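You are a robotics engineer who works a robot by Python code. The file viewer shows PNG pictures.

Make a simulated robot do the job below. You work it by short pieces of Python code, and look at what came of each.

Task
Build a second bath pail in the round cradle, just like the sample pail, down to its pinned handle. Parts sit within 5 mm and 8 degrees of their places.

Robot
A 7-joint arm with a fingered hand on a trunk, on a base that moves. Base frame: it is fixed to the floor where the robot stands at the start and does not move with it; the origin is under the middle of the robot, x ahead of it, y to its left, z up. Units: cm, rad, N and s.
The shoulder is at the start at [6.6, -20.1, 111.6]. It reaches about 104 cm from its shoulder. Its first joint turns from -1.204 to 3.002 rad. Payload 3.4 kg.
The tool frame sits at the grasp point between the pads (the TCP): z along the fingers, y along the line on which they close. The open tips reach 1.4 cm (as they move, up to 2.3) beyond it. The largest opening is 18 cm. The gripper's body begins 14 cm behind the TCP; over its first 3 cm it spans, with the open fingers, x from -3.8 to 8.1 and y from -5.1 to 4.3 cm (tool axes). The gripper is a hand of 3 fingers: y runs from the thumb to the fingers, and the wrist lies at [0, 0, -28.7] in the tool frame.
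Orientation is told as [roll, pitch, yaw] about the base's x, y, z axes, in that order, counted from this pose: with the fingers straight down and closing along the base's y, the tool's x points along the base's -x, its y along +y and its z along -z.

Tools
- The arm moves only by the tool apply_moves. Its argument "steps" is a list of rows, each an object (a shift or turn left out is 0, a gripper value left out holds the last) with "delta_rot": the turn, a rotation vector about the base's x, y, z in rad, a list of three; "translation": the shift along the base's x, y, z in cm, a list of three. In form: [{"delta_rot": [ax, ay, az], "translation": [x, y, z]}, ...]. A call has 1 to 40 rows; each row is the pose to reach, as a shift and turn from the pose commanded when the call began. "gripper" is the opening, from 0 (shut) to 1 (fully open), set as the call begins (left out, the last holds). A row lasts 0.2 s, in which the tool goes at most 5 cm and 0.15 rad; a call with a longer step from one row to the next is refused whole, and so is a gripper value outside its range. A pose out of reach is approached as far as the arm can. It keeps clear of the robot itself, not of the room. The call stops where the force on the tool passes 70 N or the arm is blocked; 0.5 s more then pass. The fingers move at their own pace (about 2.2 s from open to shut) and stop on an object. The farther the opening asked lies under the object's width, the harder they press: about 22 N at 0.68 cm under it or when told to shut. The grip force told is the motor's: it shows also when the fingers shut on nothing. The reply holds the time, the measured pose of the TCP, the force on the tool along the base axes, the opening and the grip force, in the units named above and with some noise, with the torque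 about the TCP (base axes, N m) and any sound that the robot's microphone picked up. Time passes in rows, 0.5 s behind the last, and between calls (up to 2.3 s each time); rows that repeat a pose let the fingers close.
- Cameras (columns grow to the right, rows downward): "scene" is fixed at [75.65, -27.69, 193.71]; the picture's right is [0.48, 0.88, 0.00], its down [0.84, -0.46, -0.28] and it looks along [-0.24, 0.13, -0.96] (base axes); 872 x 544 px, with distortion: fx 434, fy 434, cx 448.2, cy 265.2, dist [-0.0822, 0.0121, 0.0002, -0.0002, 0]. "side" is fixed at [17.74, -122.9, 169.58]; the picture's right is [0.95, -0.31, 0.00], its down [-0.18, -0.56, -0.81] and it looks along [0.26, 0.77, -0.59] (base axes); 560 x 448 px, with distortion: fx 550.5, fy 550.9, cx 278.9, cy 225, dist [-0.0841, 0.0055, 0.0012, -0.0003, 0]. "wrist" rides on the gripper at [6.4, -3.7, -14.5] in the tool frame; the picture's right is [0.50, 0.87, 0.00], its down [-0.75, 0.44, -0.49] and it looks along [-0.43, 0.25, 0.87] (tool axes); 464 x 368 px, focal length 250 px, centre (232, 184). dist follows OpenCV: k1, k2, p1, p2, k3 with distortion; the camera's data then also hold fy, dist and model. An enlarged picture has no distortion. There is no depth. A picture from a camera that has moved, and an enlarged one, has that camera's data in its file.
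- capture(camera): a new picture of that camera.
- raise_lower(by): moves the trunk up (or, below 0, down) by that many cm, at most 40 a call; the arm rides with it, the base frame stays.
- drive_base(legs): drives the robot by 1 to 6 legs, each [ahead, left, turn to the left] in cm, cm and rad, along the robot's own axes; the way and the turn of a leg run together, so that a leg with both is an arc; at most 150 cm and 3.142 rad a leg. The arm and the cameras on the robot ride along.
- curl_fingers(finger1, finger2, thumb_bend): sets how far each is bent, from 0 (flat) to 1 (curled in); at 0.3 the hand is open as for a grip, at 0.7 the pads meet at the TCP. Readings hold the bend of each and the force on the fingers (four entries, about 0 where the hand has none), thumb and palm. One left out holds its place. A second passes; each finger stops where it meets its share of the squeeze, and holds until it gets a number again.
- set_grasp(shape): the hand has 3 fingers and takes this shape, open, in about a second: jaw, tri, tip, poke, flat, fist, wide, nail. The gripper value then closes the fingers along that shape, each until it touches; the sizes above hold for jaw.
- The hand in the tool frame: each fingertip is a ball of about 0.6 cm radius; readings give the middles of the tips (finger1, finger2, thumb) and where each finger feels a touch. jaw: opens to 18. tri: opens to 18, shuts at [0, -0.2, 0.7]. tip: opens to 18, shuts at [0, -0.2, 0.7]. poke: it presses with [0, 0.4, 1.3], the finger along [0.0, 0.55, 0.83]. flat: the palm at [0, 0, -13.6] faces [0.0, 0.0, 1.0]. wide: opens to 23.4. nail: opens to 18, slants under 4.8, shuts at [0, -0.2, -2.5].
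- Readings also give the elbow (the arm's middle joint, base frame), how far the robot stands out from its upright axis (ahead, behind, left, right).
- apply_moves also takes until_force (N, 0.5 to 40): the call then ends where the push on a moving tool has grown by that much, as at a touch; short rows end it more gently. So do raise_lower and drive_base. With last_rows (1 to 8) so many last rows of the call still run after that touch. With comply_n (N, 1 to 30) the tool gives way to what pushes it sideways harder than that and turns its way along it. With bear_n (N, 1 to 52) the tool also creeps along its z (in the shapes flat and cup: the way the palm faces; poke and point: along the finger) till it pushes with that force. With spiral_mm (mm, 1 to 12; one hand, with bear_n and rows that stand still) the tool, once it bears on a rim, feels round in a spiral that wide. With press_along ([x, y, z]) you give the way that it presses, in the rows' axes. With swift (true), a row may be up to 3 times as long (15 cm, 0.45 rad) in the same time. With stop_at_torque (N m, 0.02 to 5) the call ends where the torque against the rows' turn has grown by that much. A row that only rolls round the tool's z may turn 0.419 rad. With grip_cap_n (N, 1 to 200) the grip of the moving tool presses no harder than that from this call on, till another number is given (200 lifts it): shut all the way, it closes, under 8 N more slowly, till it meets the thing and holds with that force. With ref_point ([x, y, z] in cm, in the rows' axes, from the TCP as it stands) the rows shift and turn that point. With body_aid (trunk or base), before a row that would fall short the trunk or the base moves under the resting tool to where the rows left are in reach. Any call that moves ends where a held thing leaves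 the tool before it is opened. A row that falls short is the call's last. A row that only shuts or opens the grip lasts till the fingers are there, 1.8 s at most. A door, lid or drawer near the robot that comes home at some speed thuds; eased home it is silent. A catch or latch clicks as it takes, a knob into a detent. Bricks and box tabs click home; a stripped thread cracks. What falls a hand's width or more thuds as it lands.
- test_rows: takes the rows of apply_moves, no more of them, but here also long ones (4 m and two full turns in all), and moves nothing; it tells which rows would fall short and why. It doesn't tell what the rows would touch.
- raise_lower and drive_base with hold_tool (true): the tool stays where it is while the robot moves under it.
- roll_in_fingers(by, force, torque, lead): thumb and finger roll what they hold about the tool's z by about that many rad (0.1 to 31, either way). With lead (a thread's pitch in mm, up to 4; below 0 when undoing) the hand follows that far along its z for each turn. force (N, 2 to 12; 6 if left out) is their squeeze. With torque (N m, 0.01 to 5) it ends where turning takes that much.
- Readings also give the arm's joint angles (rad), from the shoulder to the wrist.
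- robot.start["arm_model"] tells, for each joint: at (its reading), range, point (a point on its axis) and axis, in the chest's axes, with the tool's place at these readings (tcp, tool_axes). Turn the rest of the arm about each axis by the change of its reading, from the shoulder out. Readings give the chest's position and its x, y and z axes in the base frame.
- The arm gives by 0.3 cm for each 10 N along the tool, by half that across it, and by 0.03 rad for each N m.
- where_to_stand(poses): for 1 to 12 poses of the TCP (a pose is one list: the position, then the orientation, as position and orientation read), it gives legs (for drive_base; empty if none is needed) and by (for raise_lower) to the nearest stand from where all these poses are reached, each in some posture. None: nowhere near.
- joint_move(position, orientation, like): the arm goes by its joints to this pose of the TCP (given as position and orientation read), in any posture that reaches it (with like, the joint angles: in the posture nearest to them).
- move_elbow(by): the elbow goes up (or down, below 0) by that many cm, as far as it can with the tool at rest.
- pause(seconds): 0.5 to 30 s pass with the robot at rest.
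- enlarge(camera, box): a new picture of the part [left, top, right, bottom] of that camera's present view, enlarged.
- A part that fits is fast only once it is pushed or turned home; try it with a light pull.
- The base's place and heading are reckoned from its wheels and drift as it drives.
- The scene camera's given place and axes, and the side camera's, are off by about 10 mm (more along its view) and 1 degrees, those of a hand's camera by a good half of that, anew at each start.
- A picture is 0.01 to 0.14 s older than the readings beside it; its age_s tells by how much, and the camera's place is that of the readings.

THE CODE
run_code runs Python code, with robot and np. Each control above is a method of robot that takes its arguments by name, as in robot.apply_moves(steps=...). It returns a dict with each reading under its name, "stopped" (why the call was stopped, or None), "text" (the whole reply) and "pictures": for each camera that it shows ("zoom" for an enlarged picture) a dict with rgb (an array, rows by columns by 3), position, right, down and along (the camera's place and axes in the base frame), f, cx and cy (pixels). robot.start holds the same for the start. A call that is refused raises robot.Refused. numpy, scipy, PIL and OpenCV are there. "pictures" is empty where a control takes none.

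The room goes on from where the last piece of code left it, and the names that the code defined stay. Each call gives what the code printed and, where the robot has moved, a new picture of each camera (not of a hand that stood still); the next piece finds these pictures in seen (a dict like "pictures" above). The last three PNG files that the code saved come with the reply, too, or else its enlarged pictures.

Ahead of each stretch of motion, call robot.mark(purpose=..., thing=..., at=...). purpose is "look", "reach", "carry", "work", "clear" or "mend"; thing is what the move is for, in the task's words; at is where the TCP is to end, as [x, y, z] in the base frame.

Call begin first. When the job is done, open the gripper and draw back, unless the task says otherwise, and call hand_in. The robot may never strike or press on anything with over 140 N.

Request:
begin()

```text
The code runs in /workdir/runs/start0.
clock: 0.0
position: [38.31, 25.55, 110.86]
orientation: [-0.001, 0.003, 0.0]
wrist_force: [-1.4, -0.5, 0.0]
moment: [-0.01, 0.02, -0.04]
grip_width: 17.98
finger_force: 0.0
shape: jaw
bend: [0.3, 0.3, 0.3]
finger forces: [0.0, 0.0, 0.0, 0.0, 0.0, 0.0]
fingertips: [[8.3, 4.77, 0.72], [-8.31, 4.84, 0.74], [0.0, -9.61, 0.7]]
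joint angles: [2.021, -0.262, -1.04, 1.555, 1.876, -2.011, 0.391]
elbow: [40.93, -7.22, 123.9]
trunk travel left (down, up): [-22.5, 31.7]
robot x, y, heading: [-0.07, -0.16, 0.006]
stands out: [48.6, 25.6, 31.2, 27.4]
chest position: [5.04, -0.08, 111.93]
chest axes: [[0.9873, 0.0001, -0.159], [0.0, 1.0, 0.0004], [0.159, -0.0004, 0.9873]]
at 0 s; pictures: scene, wrist, side
```

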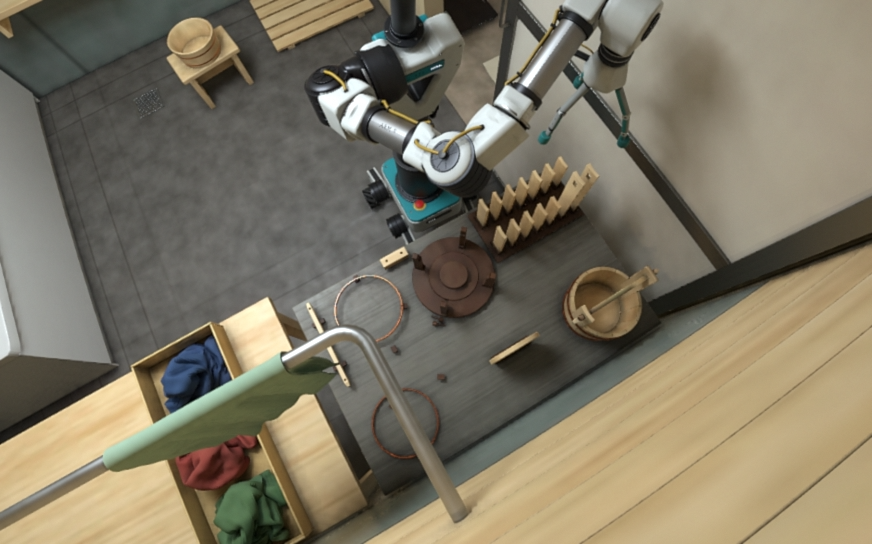

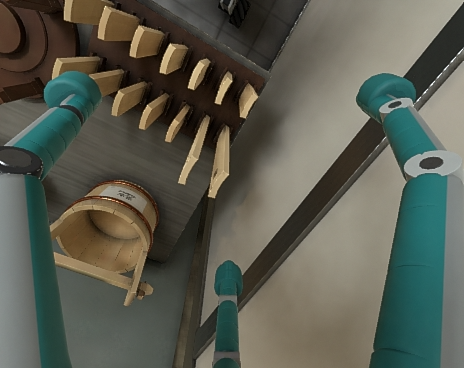

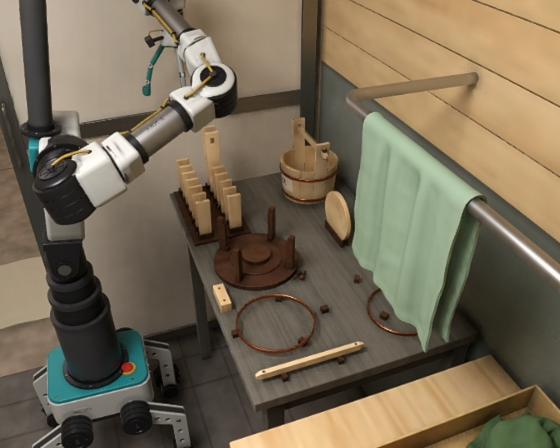

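```python
import pprint
print(robot.start.keys())
pprint.pprint({k:v for k,v in robot.start.items() if k!='pictures'})
for k,v in robot.start['pictures'].items():
    print(k,{a:b for a,b in v.items() if a!='rgb'})
r=robot.enlarge(camera='side',box=[260,100,380,220])
r=robot.enlarge(camera='side',box=[160,110,280,250])
r=robot.enlarge(camera='side',box=[200,190,340,320])
```

```text
dict_keys(['stopped', 'text', 'clock', 'position', 'orientation', 'wrist_force', 'moment', 'grip_width', 'finger_force', 'shape', 'bend', 'finger forces', 'fingertips', 'joint angles', 'elbow', 'trunk travel left (down, up)', 'robot x, y, heading', 'stands out', 'chest position', 'chest axes', 'pictures', 'arm_model'])
{'arm_model': {'at': [2.02179,
                      -0.26232,
                      -1.03987,
                      1.55439,
                      1.87536,
                      -2.00992,
                      0.39078],
               'axis': [[-0.0001, -1.0, 0.0004],
                        [0.4392, -0.0004, -0.8984],
                        [0.8677, 0.2594, 0.4241],
                        [-0.2609, -0.4886, 0.8326],
                        [-0.4089, 0.8372, 0.3632],
                        [0.9125, 0.3809, 0.1493],
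                        [0.1617, -0.0008, -0.9868]],
               'point': [[1.58, -12.56, 0.02],
                         [1.58, -20.05, 0.02],
                         [11.6, -17.06, 4.92],
                         [33.61, -7.4, 17.48],
                         [31.77, 2.91, 22.95],
                         [27.95, 25.66, 32.72],
                         [28.84, 25.65, 27.29]],
               'range': [[-1.15192, 2.96706],
                         [-0.40143, 2.56563],
                         [-2.56563, 2.56563],
                         [0.03491, 2.51327],
                         [-2.86234, 2.86234],
                         [-2.00713, 2.00713],
                         [-3.00197, 3.00197]],
               'slides': [False, False, False, False, False, False, False],
               'tcp': [32.6, 25.64, 4.37],
               'tool_axes': [[-0.9868, 0.0, -0.1617],
                             [0.0002, 1.0, -0.0007],
                             [0.1617, -0.0008, -0.9868]]},
 'bend': [0.3, 0.3, 0.3],
 'chest axes': [[0.9873, 0.0001, -0.159],
                [0.0, 1.0, 0.0004],
                [0.159, -0.0004, 0.9873]],
 'chest position': [5.04, -0.08, 111.93],
 'clock': 0.0,
 'elbow': [40.93, -7.22, 123.9],
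 'finger forces': [0.0, 0.0, 0.0, 0.0, 0.0, 0.0],
 'finger_force': 0.0,
 'fingertips': [[8.3, 4.77, 0.72], [-8.31, 4.84, 0.74], [0.0, -9.61, 0.7]],
 'grip_width': 17.98,
 'joint angles': [2.021, -0.262, -1.04, 1.555, 1.876, -2.011, 0.391],
 'moment': [-0.01, 0.02, -0.04],
 'orientation': [-0.001, 0.003, 0.0],
 'position': [38.31, 25.55, 110.86],
 'robot x, y, heading': [-0.07, -0.16, 0.006],
 'shape': 'jaw',
 'stands out': [48.6, 25.6, 31.2, 27.4],
 'stopped': None,
 'text': 'clock: 0.0\n'
         'position: [38.31, 25.55, 110.86]\n'
         'orientation: [-0.001, 0.003, 0.0]\n'
         'wrist_force: [-1.4, -0.5, 0.0]\n'
         'moment: [-0.01, 0.02, -0.04]\n'
         'grip_width: 17.98\n'
         'finger_force: 0.0\n'
         'shape: jaw\n'
         'bend: [0.3, 0.3, 0.3]\n'
         'finger forces: [0.0, 0.0, 0.0, 0.0, 0.0, 0.0]\n'
         'fingertips: [[8.3, 4.77, 0.72], [-8.31, 4.84, 0.74], [0.0, -9.61, '
         '0.7]]\n'
         'joint angles: [2.021, -0.262, -1.04, 1.555, 1.876, -2.011, 0.391]\n'
         'elbow: [40.93, -7.22, 123.9]\n'
         'trunk travel left (down, up): [-22.5, 31.7]\n'
         'robot x, y, heading: [-0.07, -0.16, 0.006]\n'
         'stands out: [48.6, 25.6, 31.2, 27.4]\n'
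         'chest position: [5.04, -0.08, 111.93]\n'
         'chest axes: [[0.9873, 0.0001, -0.159], [0.0, 1.0, 0.0004], [0.159, '
         '-0.0004, 0.9873]]',
 'trunk travel left (down, up)': [-22.5, 31.7],
 'wrist_force': [-1.4, -0.5, 0.0]}
scene {'position': array([ 75.65, -27.69, 193.71]), 'right': array([0.4806, 0.8769, 0.    ]), 'down': array([ 0.8426, -0.4618, -0.2771]), 'along': array([-0.243 ,  0.1332, -0.9608]), 'f': 434.0, 'cx': 448.2, 'cy': 265.2, 'fy': 434.0, 'dist': array([-0.0822,  0.0121,  0.0002, -0.0002,  0.    ]), 'model': 'radial', 'age_s': 0.039}
wrist {'position': array([ 32.08,  21.64, 125.31]), 'right': array([-5.009e-01,  8.655e-01, -3.000e-04]), 'down': array([0.7534, 0.4362, 0.4921]), 'along': array([ 0.4261,  0.2463, -0.8705]), 'f': 249.7, 'cx': 232.0, 'cy': 184.0, 'age_s': 0.025}
side {'position': array([  17.74, -122.9 ,  169.58]), 'right': array([ 0.9492, -0.3146,  0.    ]), 'down': array([-0.1841, -0.5554, -0.811 ]), 'along': array([ 0.2551,  0.7698, -0.5851]), 'f': 550.5, 'cx': 278.9, 'cy': 225.0, 'fy': 550.9, 'dist': array([-0.0841,  0.0055,  0.0012, -0.0003,  0.    ]), 'model': 'radial', 'age_s': 0.039}
at 0 s; pictures: 002_zoom.png, 003_zoom.png, 004_zoom.png
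```

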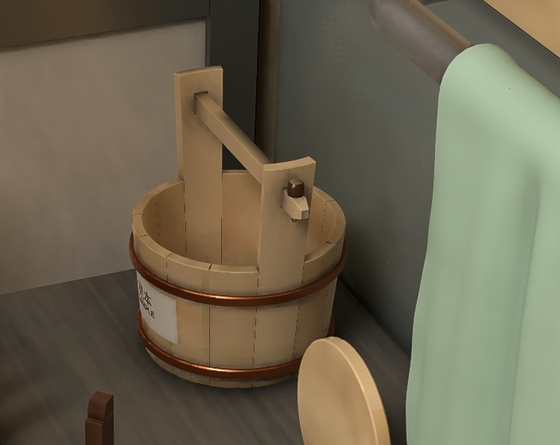

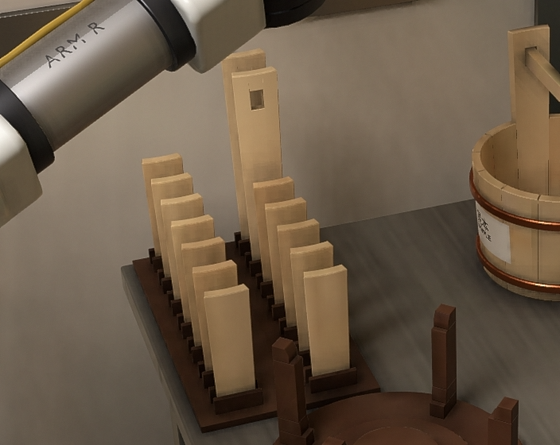

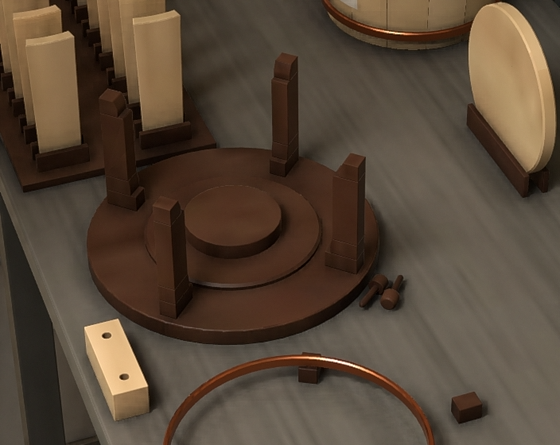

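```python
r=robot.enlarge(camera='scene',box=[550,245,680,355])
r=robot.enlarge(camera='scene',box=[380,215,520,340])
r=robot.enlarge(camera='scene',box=[460,145,610,265])
```

```text
at 0 s; pictures: 005_zoom.png, 006_zoom.png, 007_zoom.png
```

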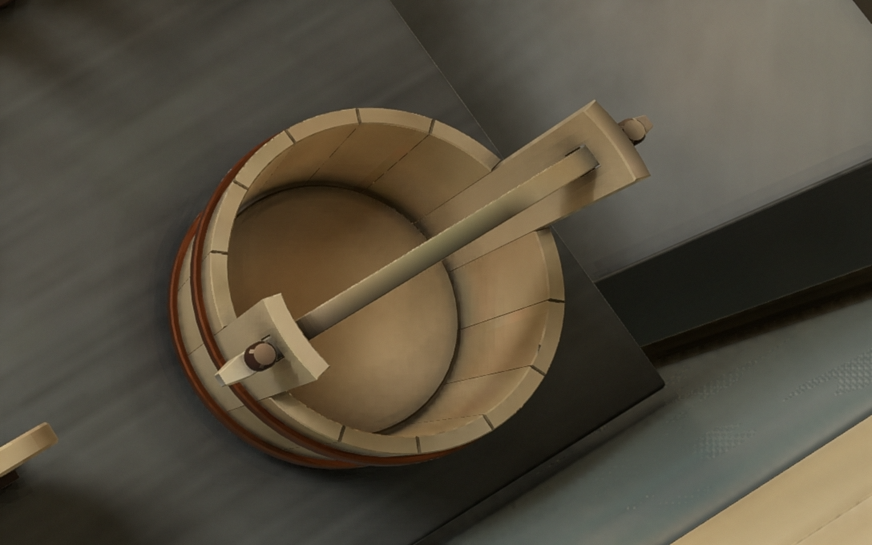

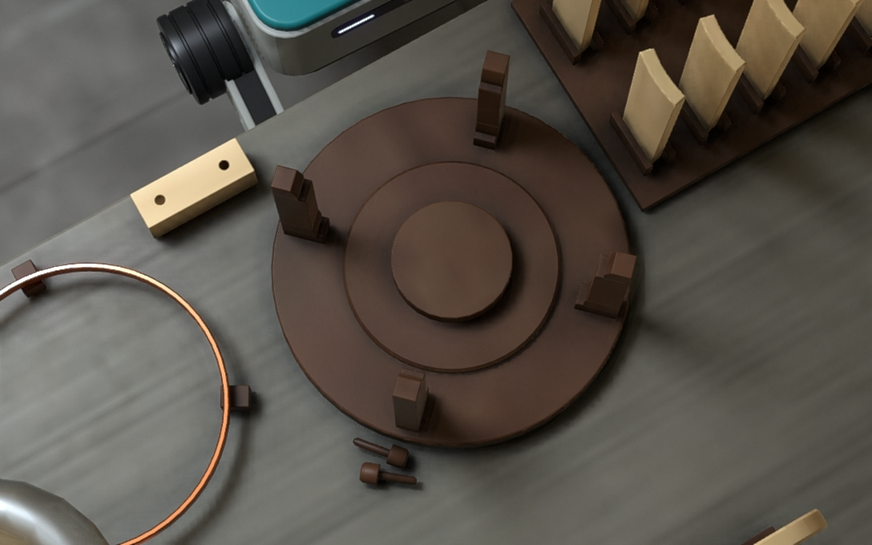

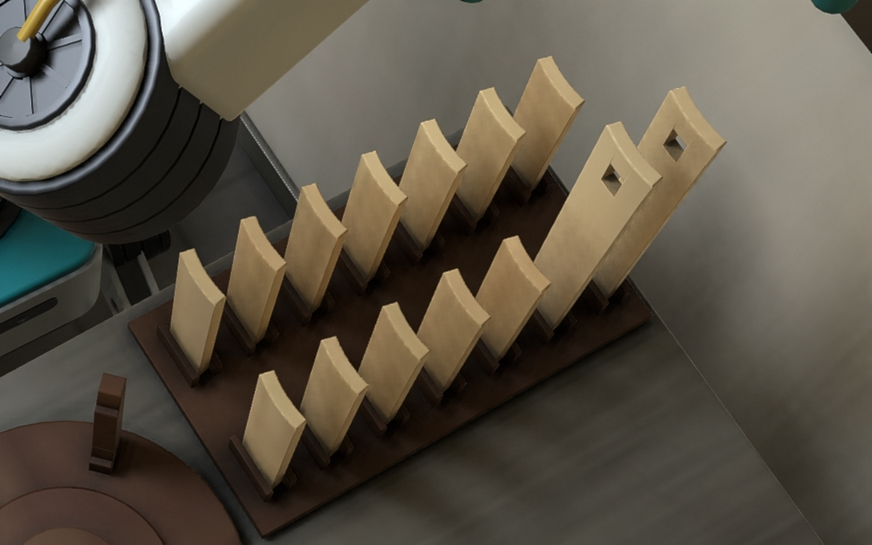

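```python
r=robot.enlarge(camera='scene',box=[290,255,430,400])
r=robot.enlarge(camera='scene',box=[350,340,490,480])
r=robot.enlarge(camera='side',box=[220,270,400,400])
```

```text
at 0 s; pictures: 008_zoom.png, 009_zoom.png, 010_zoom.png
```

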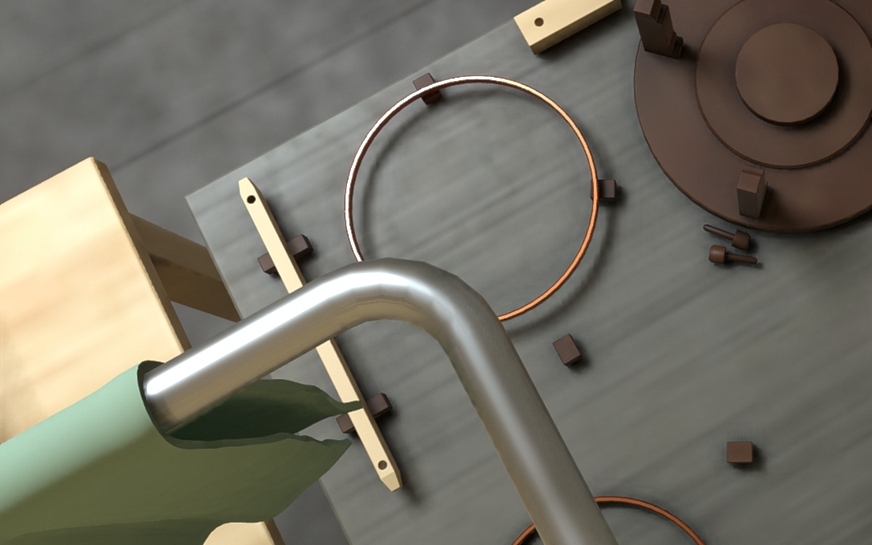

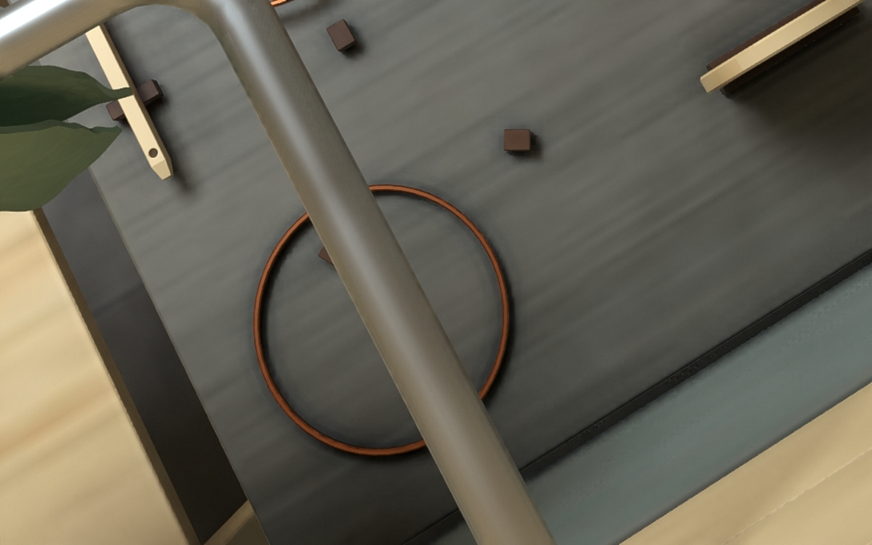

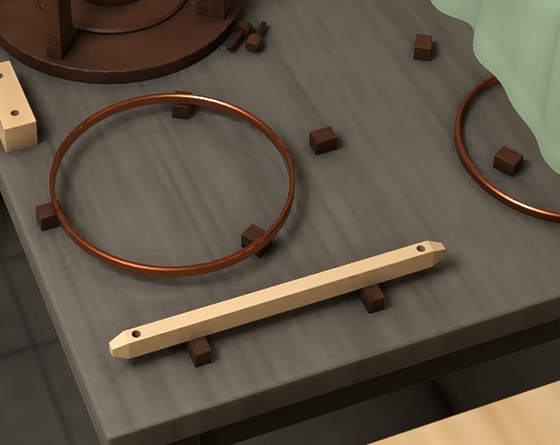

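```python
import numpy as np, cv2
from PIL import Image, ImageDraw
from scipy.spatial.transform import Rotation as Rot
from scipy.optimize import least_squares
np.set_printoptions(precision=3,suppress=True,linewidth=160)
Z={}
def zoom(cam,box,name=None):
    r=robot.enlarge(camera=cam,box=box)
    p=r['pictures']['zoom']; p['cam']=cam
    if name: Z[name]=p
    return p
def ray(p,u,v):
    x=(u-p['cx'])/p['f']; y=(v-p['cy'])/p.get('fy',p['f'])
    if 'dist' in p and p['dist'] is not None:
        q=cv2.undistortPoints(np.array([[[x,y]]],float),np.eye(3),np.array(p['dist'],float))[0,0]; x,y=q
    d=np.array(p['along'])+x*np.array(p['right'])+y*np.array(p['down'])
    return np.array(p['position'],float),d/np.linalg.norm(d)
def proj(p,X):
    X=np.atleast_2d(X)-p['position']
    z=X@p['along']; x=X@p['right']/z; y=X@p['down']/z
    if 'dist' in p and p['dist'] is not None:
        k1,k2,p1,p2,k3=p['dist']; r2=x*x+y*y; s=1+k1*r2+k2*r2**2+k3*r2**3
        x,y=x*s+2*p1*x*y+p2*(r2+2*x*x), y*s+p1*(r2+2*y*y)+2*p2*x*y
    return np.c_[p['cx']+p['f']*x,p['cy']+p.get('fy',p['f'])*y]
def onz(p,u,v,z):
    o,d=ray(p,u,v); return o+d*(z-o[2])/d[2]
def tri(*obs):
    A=np.zeros((3,3));b=np.zeros(3);rs=[]
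    for p,u,v in obs:
        o,d=ray(p,u,v); M=np.eye(3)-np.outer(d,d); A+=M;b+=M@o; rs.append((o,M))
    X=np.linalg.solve(A,b)
    return X,[round(float(np.linalg.norm(M@(X-o))),2) for o,M in rs]
a=zoom('scene',[380,215,520,340],'sc_cr')
print({k:v for k,v in a.items() if k!='rgb'},a['rgb'].shape)
b=zoom('side',[210,195,310,295],'sd_cr')
print({k:v for k,v in b.items() if k!='rgb'},b['rgb'].shape)
c=zoom('scene',[405,225,505,325],'sc_cr2')
```

```text
{'position': array([ 75.65, -27.69, 193.71]), 'right': array([0.481, 0.877, 0.   ]), 'down': array([ 0.843, -0.462, -0.277]), 'along': array([-0.243,  0.133, -0.961]), 'f': 1884.0, 'cx': 428.0, 'cy': 218.8, 'age_s': 0.039, 'cam': 'scene'} (545, 872, 3)
{'position': array([  17.74, -122.9 ,  169.58]), 'right': array([ 0.949, -0.315,  0.   ]), 'down': array([-0.184, -0.555, -0.811]), 'along': array([ 0.255,  0.77 , -0.585]), 'f': 2449.0, 'cx': 364.3, 'cy': 133.6, 'age_s': 0.039, 'cam': 'side'} (445, 560, 3)
at 0 s; pictures: 011_zoom.png, 012_zoom.png, 013_zoom.png
```

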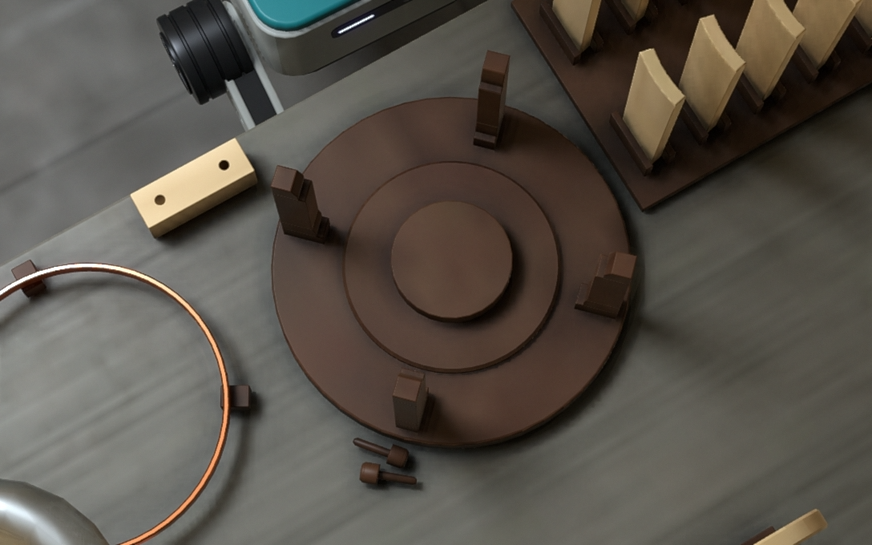

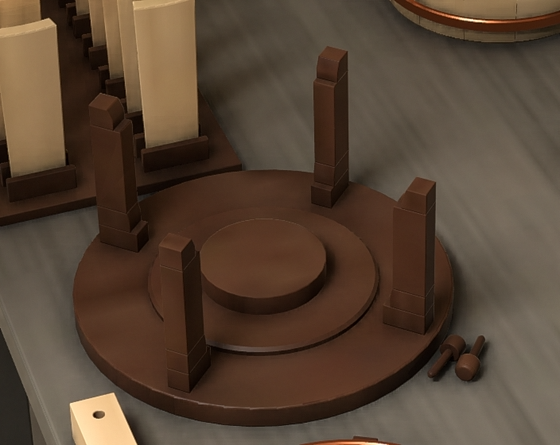

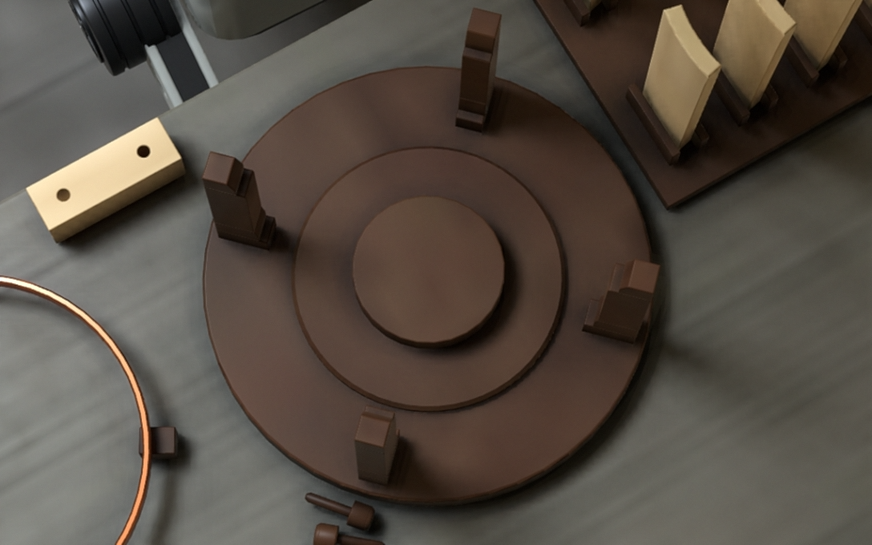

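```python
def show(p,box=None,s=3,name='v.png',gain=1.0,gamma=1.0,pts=None,grid=20,lines=None):
    im=p['rgb'] if isinstance(p,dict) else p
    if box is None: box=[0,0,im.shape[1],im.shape[0]]
    l,t,r,b=[int(x) for x in box]
    l=max(l,0);t=max(t,0);r=min(r,im.shape[1]);b=min(b,im.shape[0])
    c=im[t:b,l:r].astype(np.float32)/255
    c=np.clip((c*gain)**gamma,0,1)
    c=cv2.resize(c,None,fx=s,fy=s,interpolation=cv2.INTER_CUBIC)
    I=Image.fromarray((np.clip(c,0,1)*255).astype(np.uint8)); d=ImageDraw.Draw(I)
    T=lambda u,v:((u-l+0.5)*s-0.5,(v-t+0.5)*s-0.5)
    if grid:
        for u in range((l//grid+1)*grid,r,grid):
            x=T(u,0)[0]; d.line([(x,0),(x,6)],fill=(255,255,0)); d.text((x+2,6),str(u),fill=(255,255,0))
        for v in range((t//grid+1)*grid,b,grid):
            y=T(0,v)[1]; d.line([(0,y),(6,y)],fill=(255,255,0)); d.text((8,y-5),str(v),fill=(255,255,0))
    if pts is not None:
        for u,v in pts:
            x,y=T(u,v); d.ellipse([x-1.5,y-1.5,x+1.5,y+1.5],fill=(0,255,255))
    if lines is not None:
        for L in lines:
            d.line([T(u,v) for u,v in L],fill=(0,255,255),width=1)
    I.save(name)
b=zoom('side',[215,195,308,269],'sd_cr')
show(b,[40,20,320,400],s=3,name='a.png',gain=1.8,gamma=0.8)
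show(b,[270,20,550,400],s=3,name='b.png',gain=1.8,gamma=0.8)
show(Z['sc_cr2'],[180,0,700,545],s=2,name='c.png',gain=1.8,gamma=0.8)
```

```text
at 0 s; pictures: a.png, b.png, c.png
```

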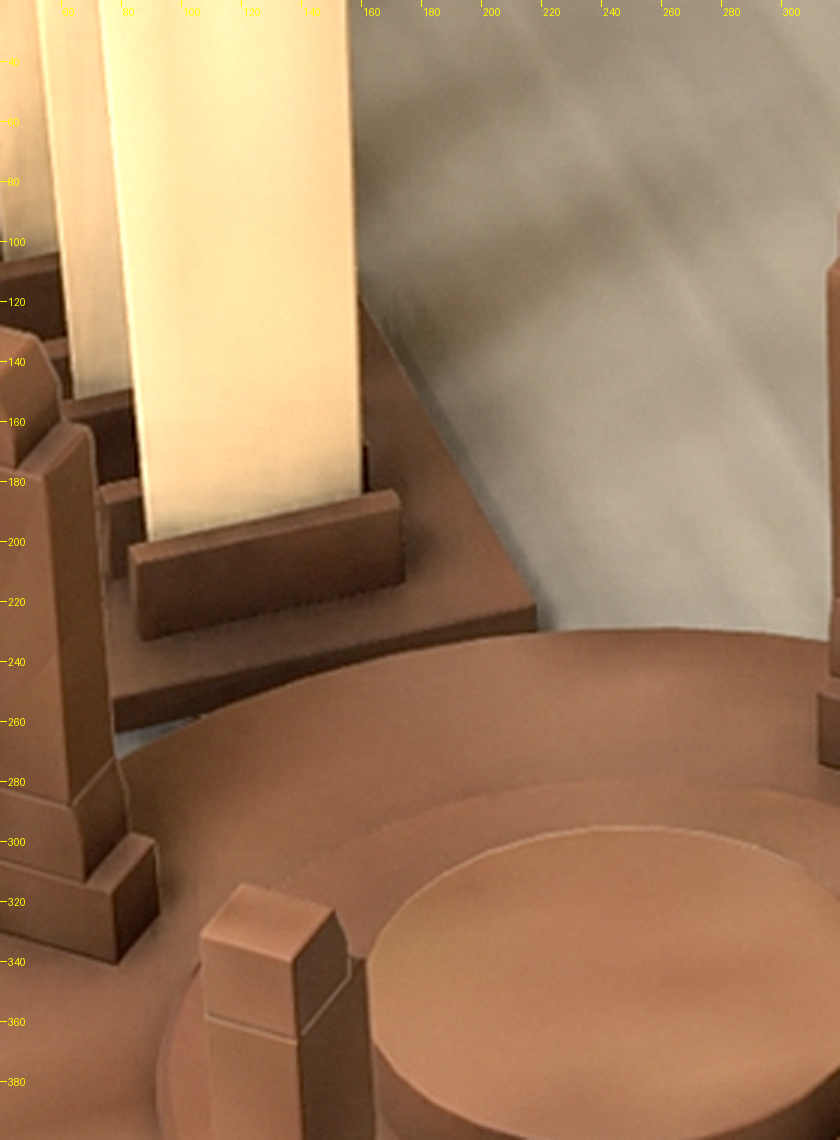

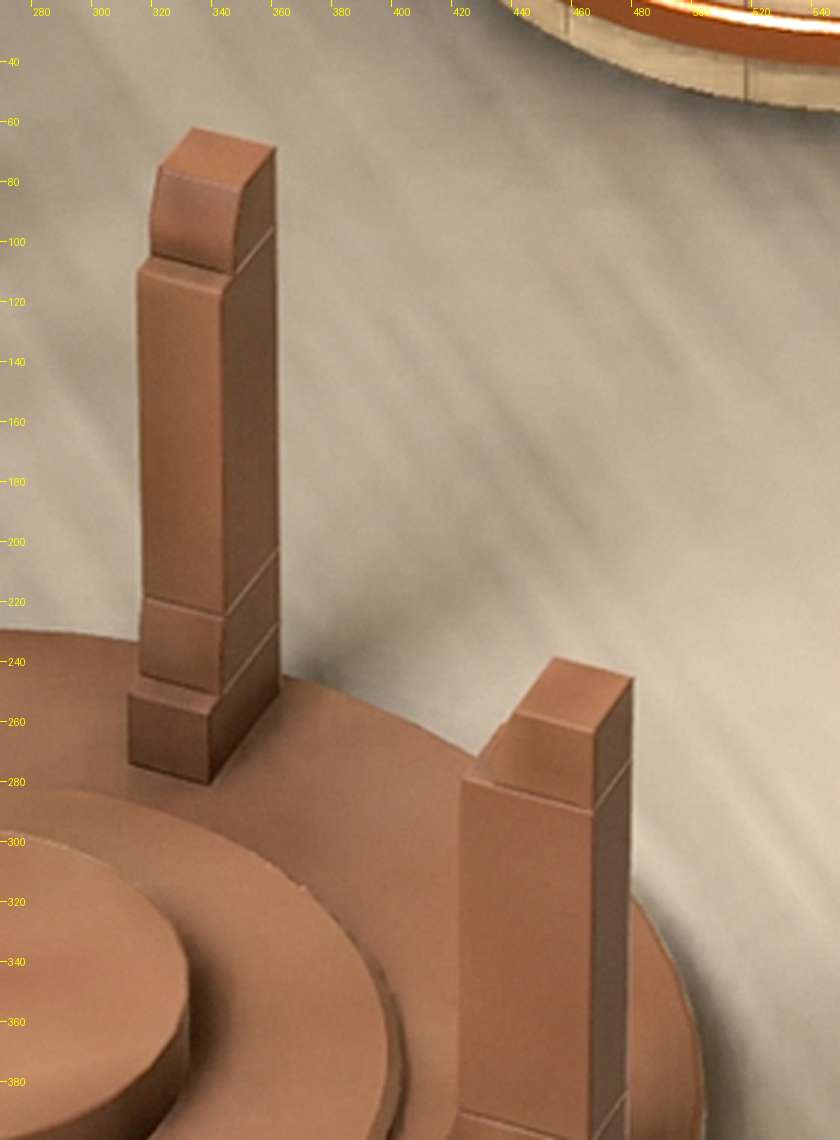

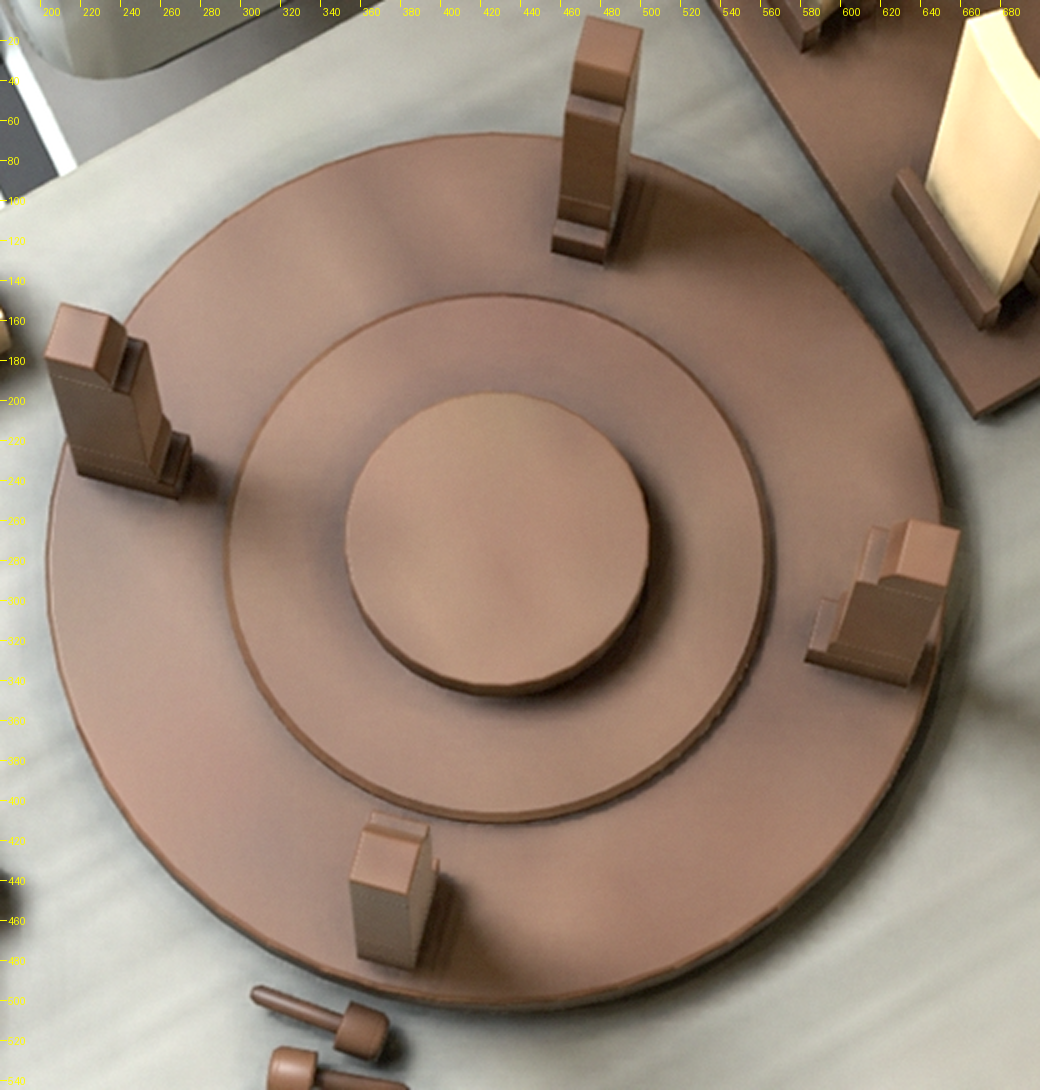

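```python
sc=Z['sc_cr2']; sd=Z['sd_cr']
# post tops (outer corners) 
print('postB outer corners',tri((sc,659.5,264.5),(sd,333.5,62)),tri((sc,652.5,292),(sd,361,68.5)))
print('postC',tri((sc,385.5,446),(sd,454,239)),tri((sc,355,440),(sd,480.5,245.5)))
print('postC',tri((sc,383,446),(sd,480.5,245.5)),tri((sc,355,440),(sd,467.5,263)))
print('postD',tri((sc,211,151.5),(sd,107,330)),tri((sc,202.5,178),(sd,137,340)))
print('rack corner',tri((sc,668,207),(sd,218,221)))
print('pedestal',tri((sc,428.5,269.5),(sd,247,349)))
S0=robot.start['pictures']
for n,(u,v) in dict(tableFL=(292,306),tableFR=(661,322),tableBL=(385,495),pail=(600,305),bottom=(515,355),hoop1=(368,310),hoop2=(406,423),handle1=(309,303),handle2=(349,386),block=(394,258),pins=(438,322)).items():
    print(n,onz(S0['scene'],u,v,70))
```

```text
postB outer corners (array([55.668, -2.572, 85.079]), [0.52, 0.52]) (array([56.68 , -3.56 , 85.139]), [0.52, 0.52])
postC (array([ 56.671, -18.02 ,  85.553]), [1.06, 1.06]) (array([ 56.56 , -19.538,  86.534]), [0.35, 0.35])
postC (array([ 57.133, -18.39 ,  85.537]), [0.49, 0.49]) (array([ 56.231, -19.382,  85.53 ]), [0.52, 0.52])
postD (array([ 40.631, -18.843,  85.454]), [0.35, 0.35]) (array([ 41.625, -19.82 ,  85.43 ]), [0.34, 0.34])
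rack corner (array([51.137,  2.   , 73.841]), [0.53, 0.53])
pedestal (array([ 48.718, -11.208,  76.584]), [0.46, 0.46])
tableFL [ 33.312 -56.495  70.   ]
tableFR [89.345 35.647 70.   ]
tableBL [ 91.527 -55.333  70.   ]
pail [76.284 22.535 70.   ]
bottom [76.461 -6.694 70.   ]
hoop1 [ 45.039 -37.348  70.   ]
hoop2 [ 77.936 -41.994  70.   ]
handle1 [ 34.902 -51.693  70.   ]
handle2 [ 61.714 -51.416  70.   ]
block [ 34.625 -23.65   70.   ]
pins [ 57.799 -21.233  70.   ]
at 0 s; pictures: none, as the robot has not moved
```

```python
def Rof(o): return Rot.from_euler('xyz',o).as_matrix()@np.diag([-1.,1,-1])
st=robot.start
R0=Rof(st['orientation']);P0=np.array(st['position'])
tips=np.array(st['fingertips'])@R0.T+P0
print(tips)
a=zoom('scene',[515,80,660,170],'sc_h0'); show(a,s=1.5,name='a.png',pts=proj(a,tips),grid=50)
b=zoom('side',[120,35,213,109],'sd_h0'); show(b,s=2,name='b.png',pts=proj(b,tips),grid=50)
c=zoom('wrist',[0,0,464,368],'w0'); show(c,s=2.5,name='c.png',pts=proj(c,tips),grid=50)
print({k:v for k,v in c.items() if k!='rgb'})
```

```text
[[ 30.008  30.319 110.16 ]
 [ 46.618  30.389 110.09 ]
 [ 38.308  15.939 110.17 ]]
{'position': array([ 32.08,  21.64, 125.31]), 'right': array([-0.501,  0.866, -0.   ]), 'down': array([0.753, 0.436, 0.492]), 'along': array([ 0.426,  0.246, -0.871]), 'f': 249.7, 'cx': 232.0, 'cy': 184.0, 'age_s': 0.025, 'cam': 'wrist'}
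at 0 s; pictures: a.png, b.png, c.png
```

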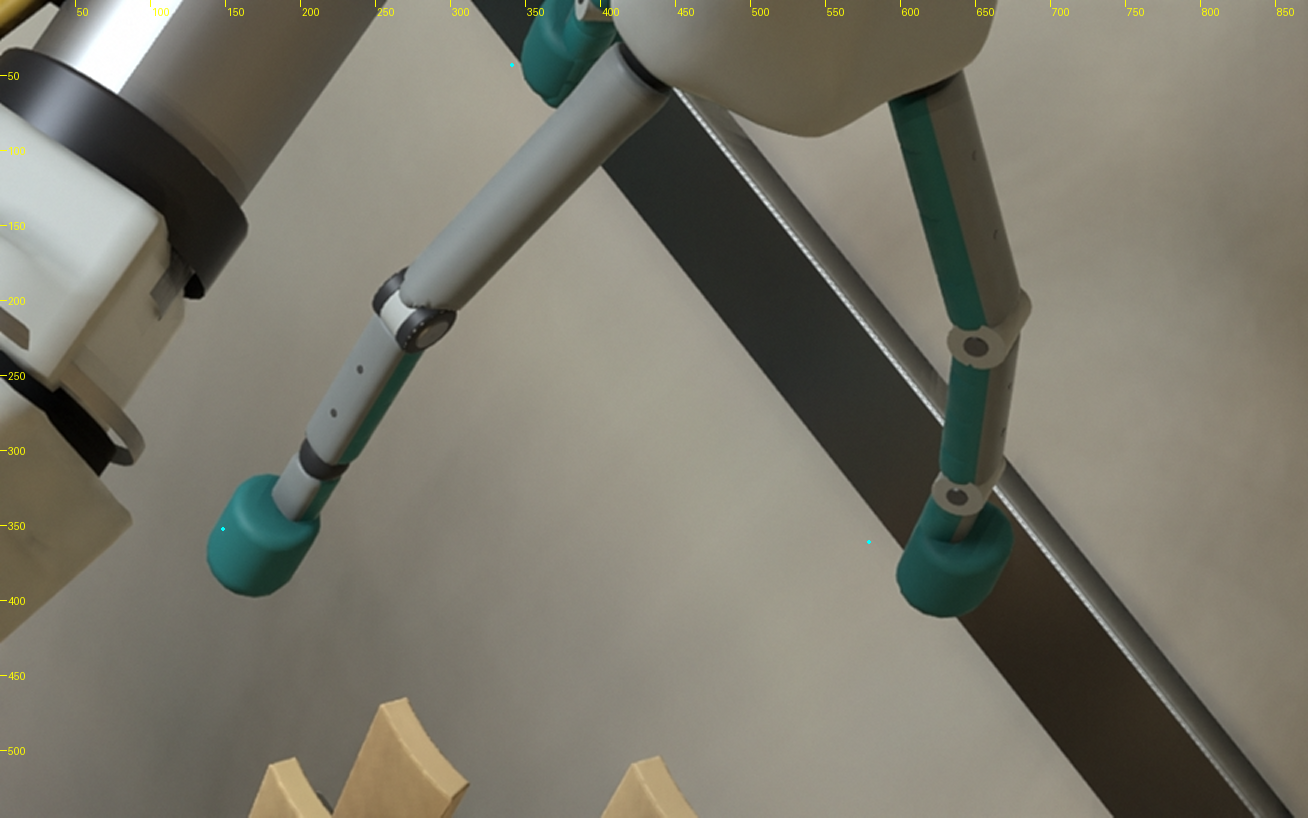

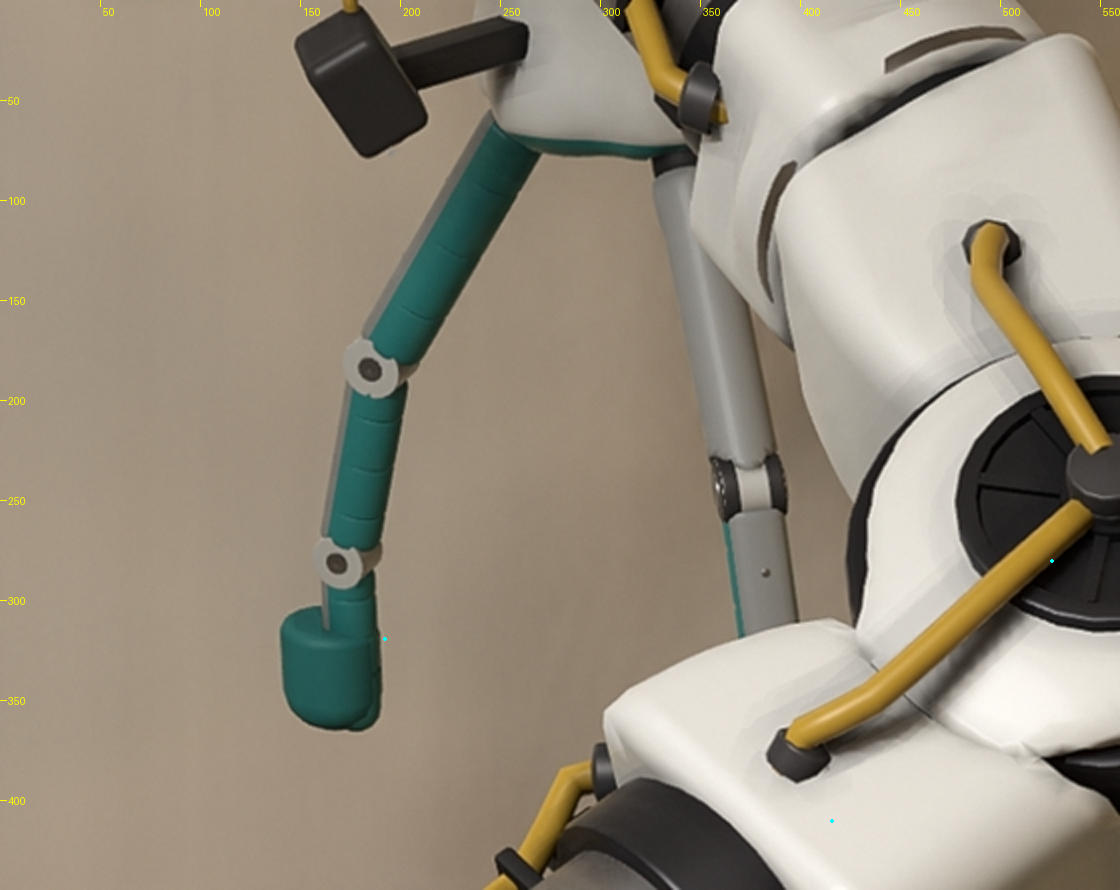

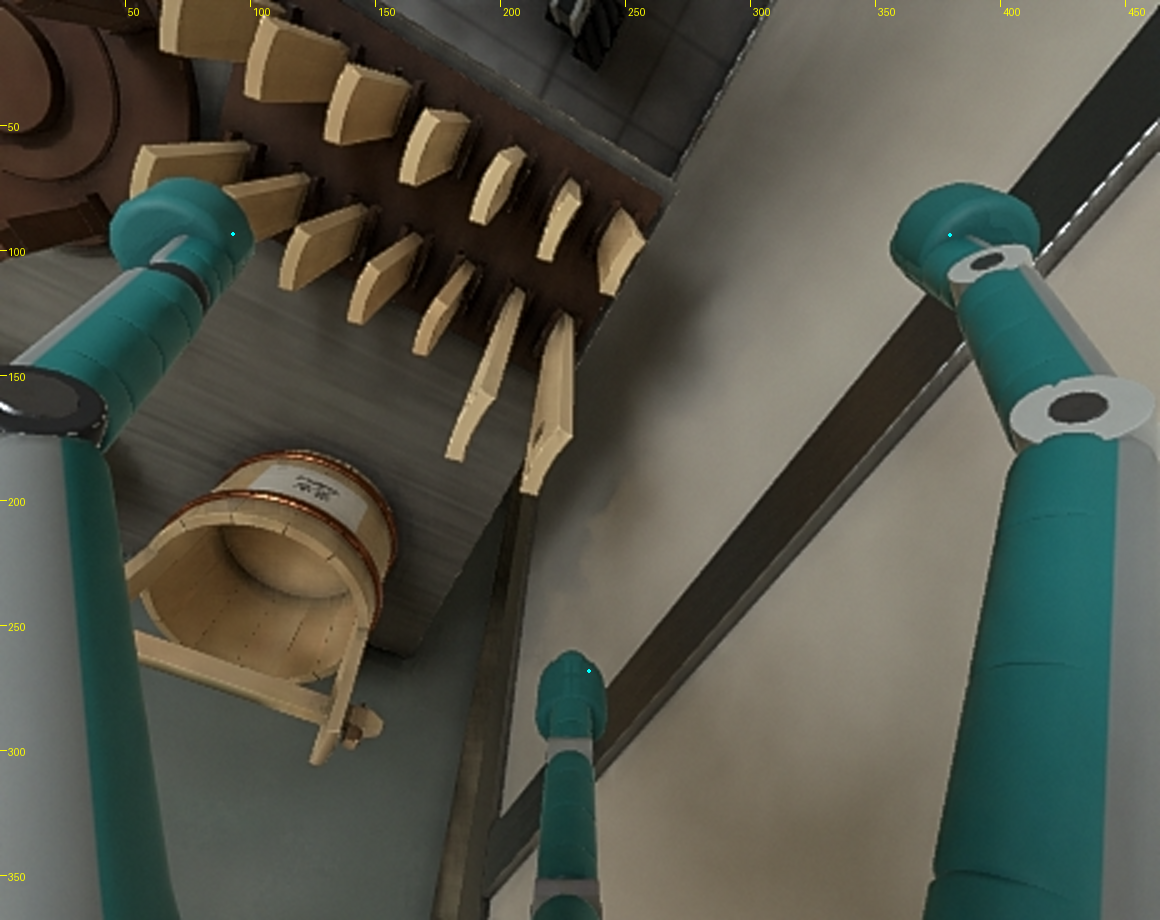

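```python
def show(p,box=None,s=3,name='v.png',gain=1.0,gamma=1.0,pts=None,grid=20,lines=None,lab=False):
    im=p['rgb'] if isinstance(p,dict) else p
    if box is None: box=[0,0,im.shape[1],im.shape[0]]
    l,t,r,b=[int(x) for x in box]
    l=max(l,0);t=max(t,0);r=min(r,im.shape[1]);b=min(b,im.shape[0])
    c=im[t:b,l:r].astype(np.float32)/255
    c=np.clip((c*gain)**gamma,0,1)
    c=cv2.resize(c,None,fx=s,fy=s,interpolation=cv2.INTER_CUBIC)
    I=Image.fromarray((np.clip(c,0,1)*255).astype(np.uint8)); d=ImageDraw.Draw(I)
    T=lambda u,v:((u-l)*s-0.5,(v-t)*s-0.5)
    if grid:
        for u in range((l//grid+1)*grid,r,grid):
            x=T(u,0)[0]; d.line([(x,0),(x,6)],fill=(255,255,0)); d.text((x+2,6),str(u),fill=(255,255,0))
        for v in range((t//grid+1)*grid,b,grid):
            y=T(0,v)[1]; d.line([(0,y),(6,y)],fill=(255,255,0)); d.text((8,y-5),str(v),fill=(255,255,0))
    if lines is not None:
        for L in lines:
            d.line([T(u,v) for u,v in L],fill=(0,255,255),width=1)
    if pts is not None:
        for i,(u,v) in enumerate(pts):
            x,y=T(u,v); d.ellipse([x-1.5,y-1.5,x+1.5,y+1.5],fill=(255,0,255))
            if lab: d.text((x+3,y-10),str(i),fill=(255,0,255))
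    if name: I.save(name)
    return I
a=zoom('scene',[465,150,610,240],'sc_rack'); show(a,s=2,name='a.png',grid=50)
b=zoom('side',[165,150,258,224],'sd_rack'); show(b,s=2,name='b.png',grid=50)
c=zoom('wrist',[80,0,270,150],'w0_rack'); show(c,s=2,name='c.png',grid=50)
```

```text
at 0 s; pictures: a.png, b.png, c.png
```

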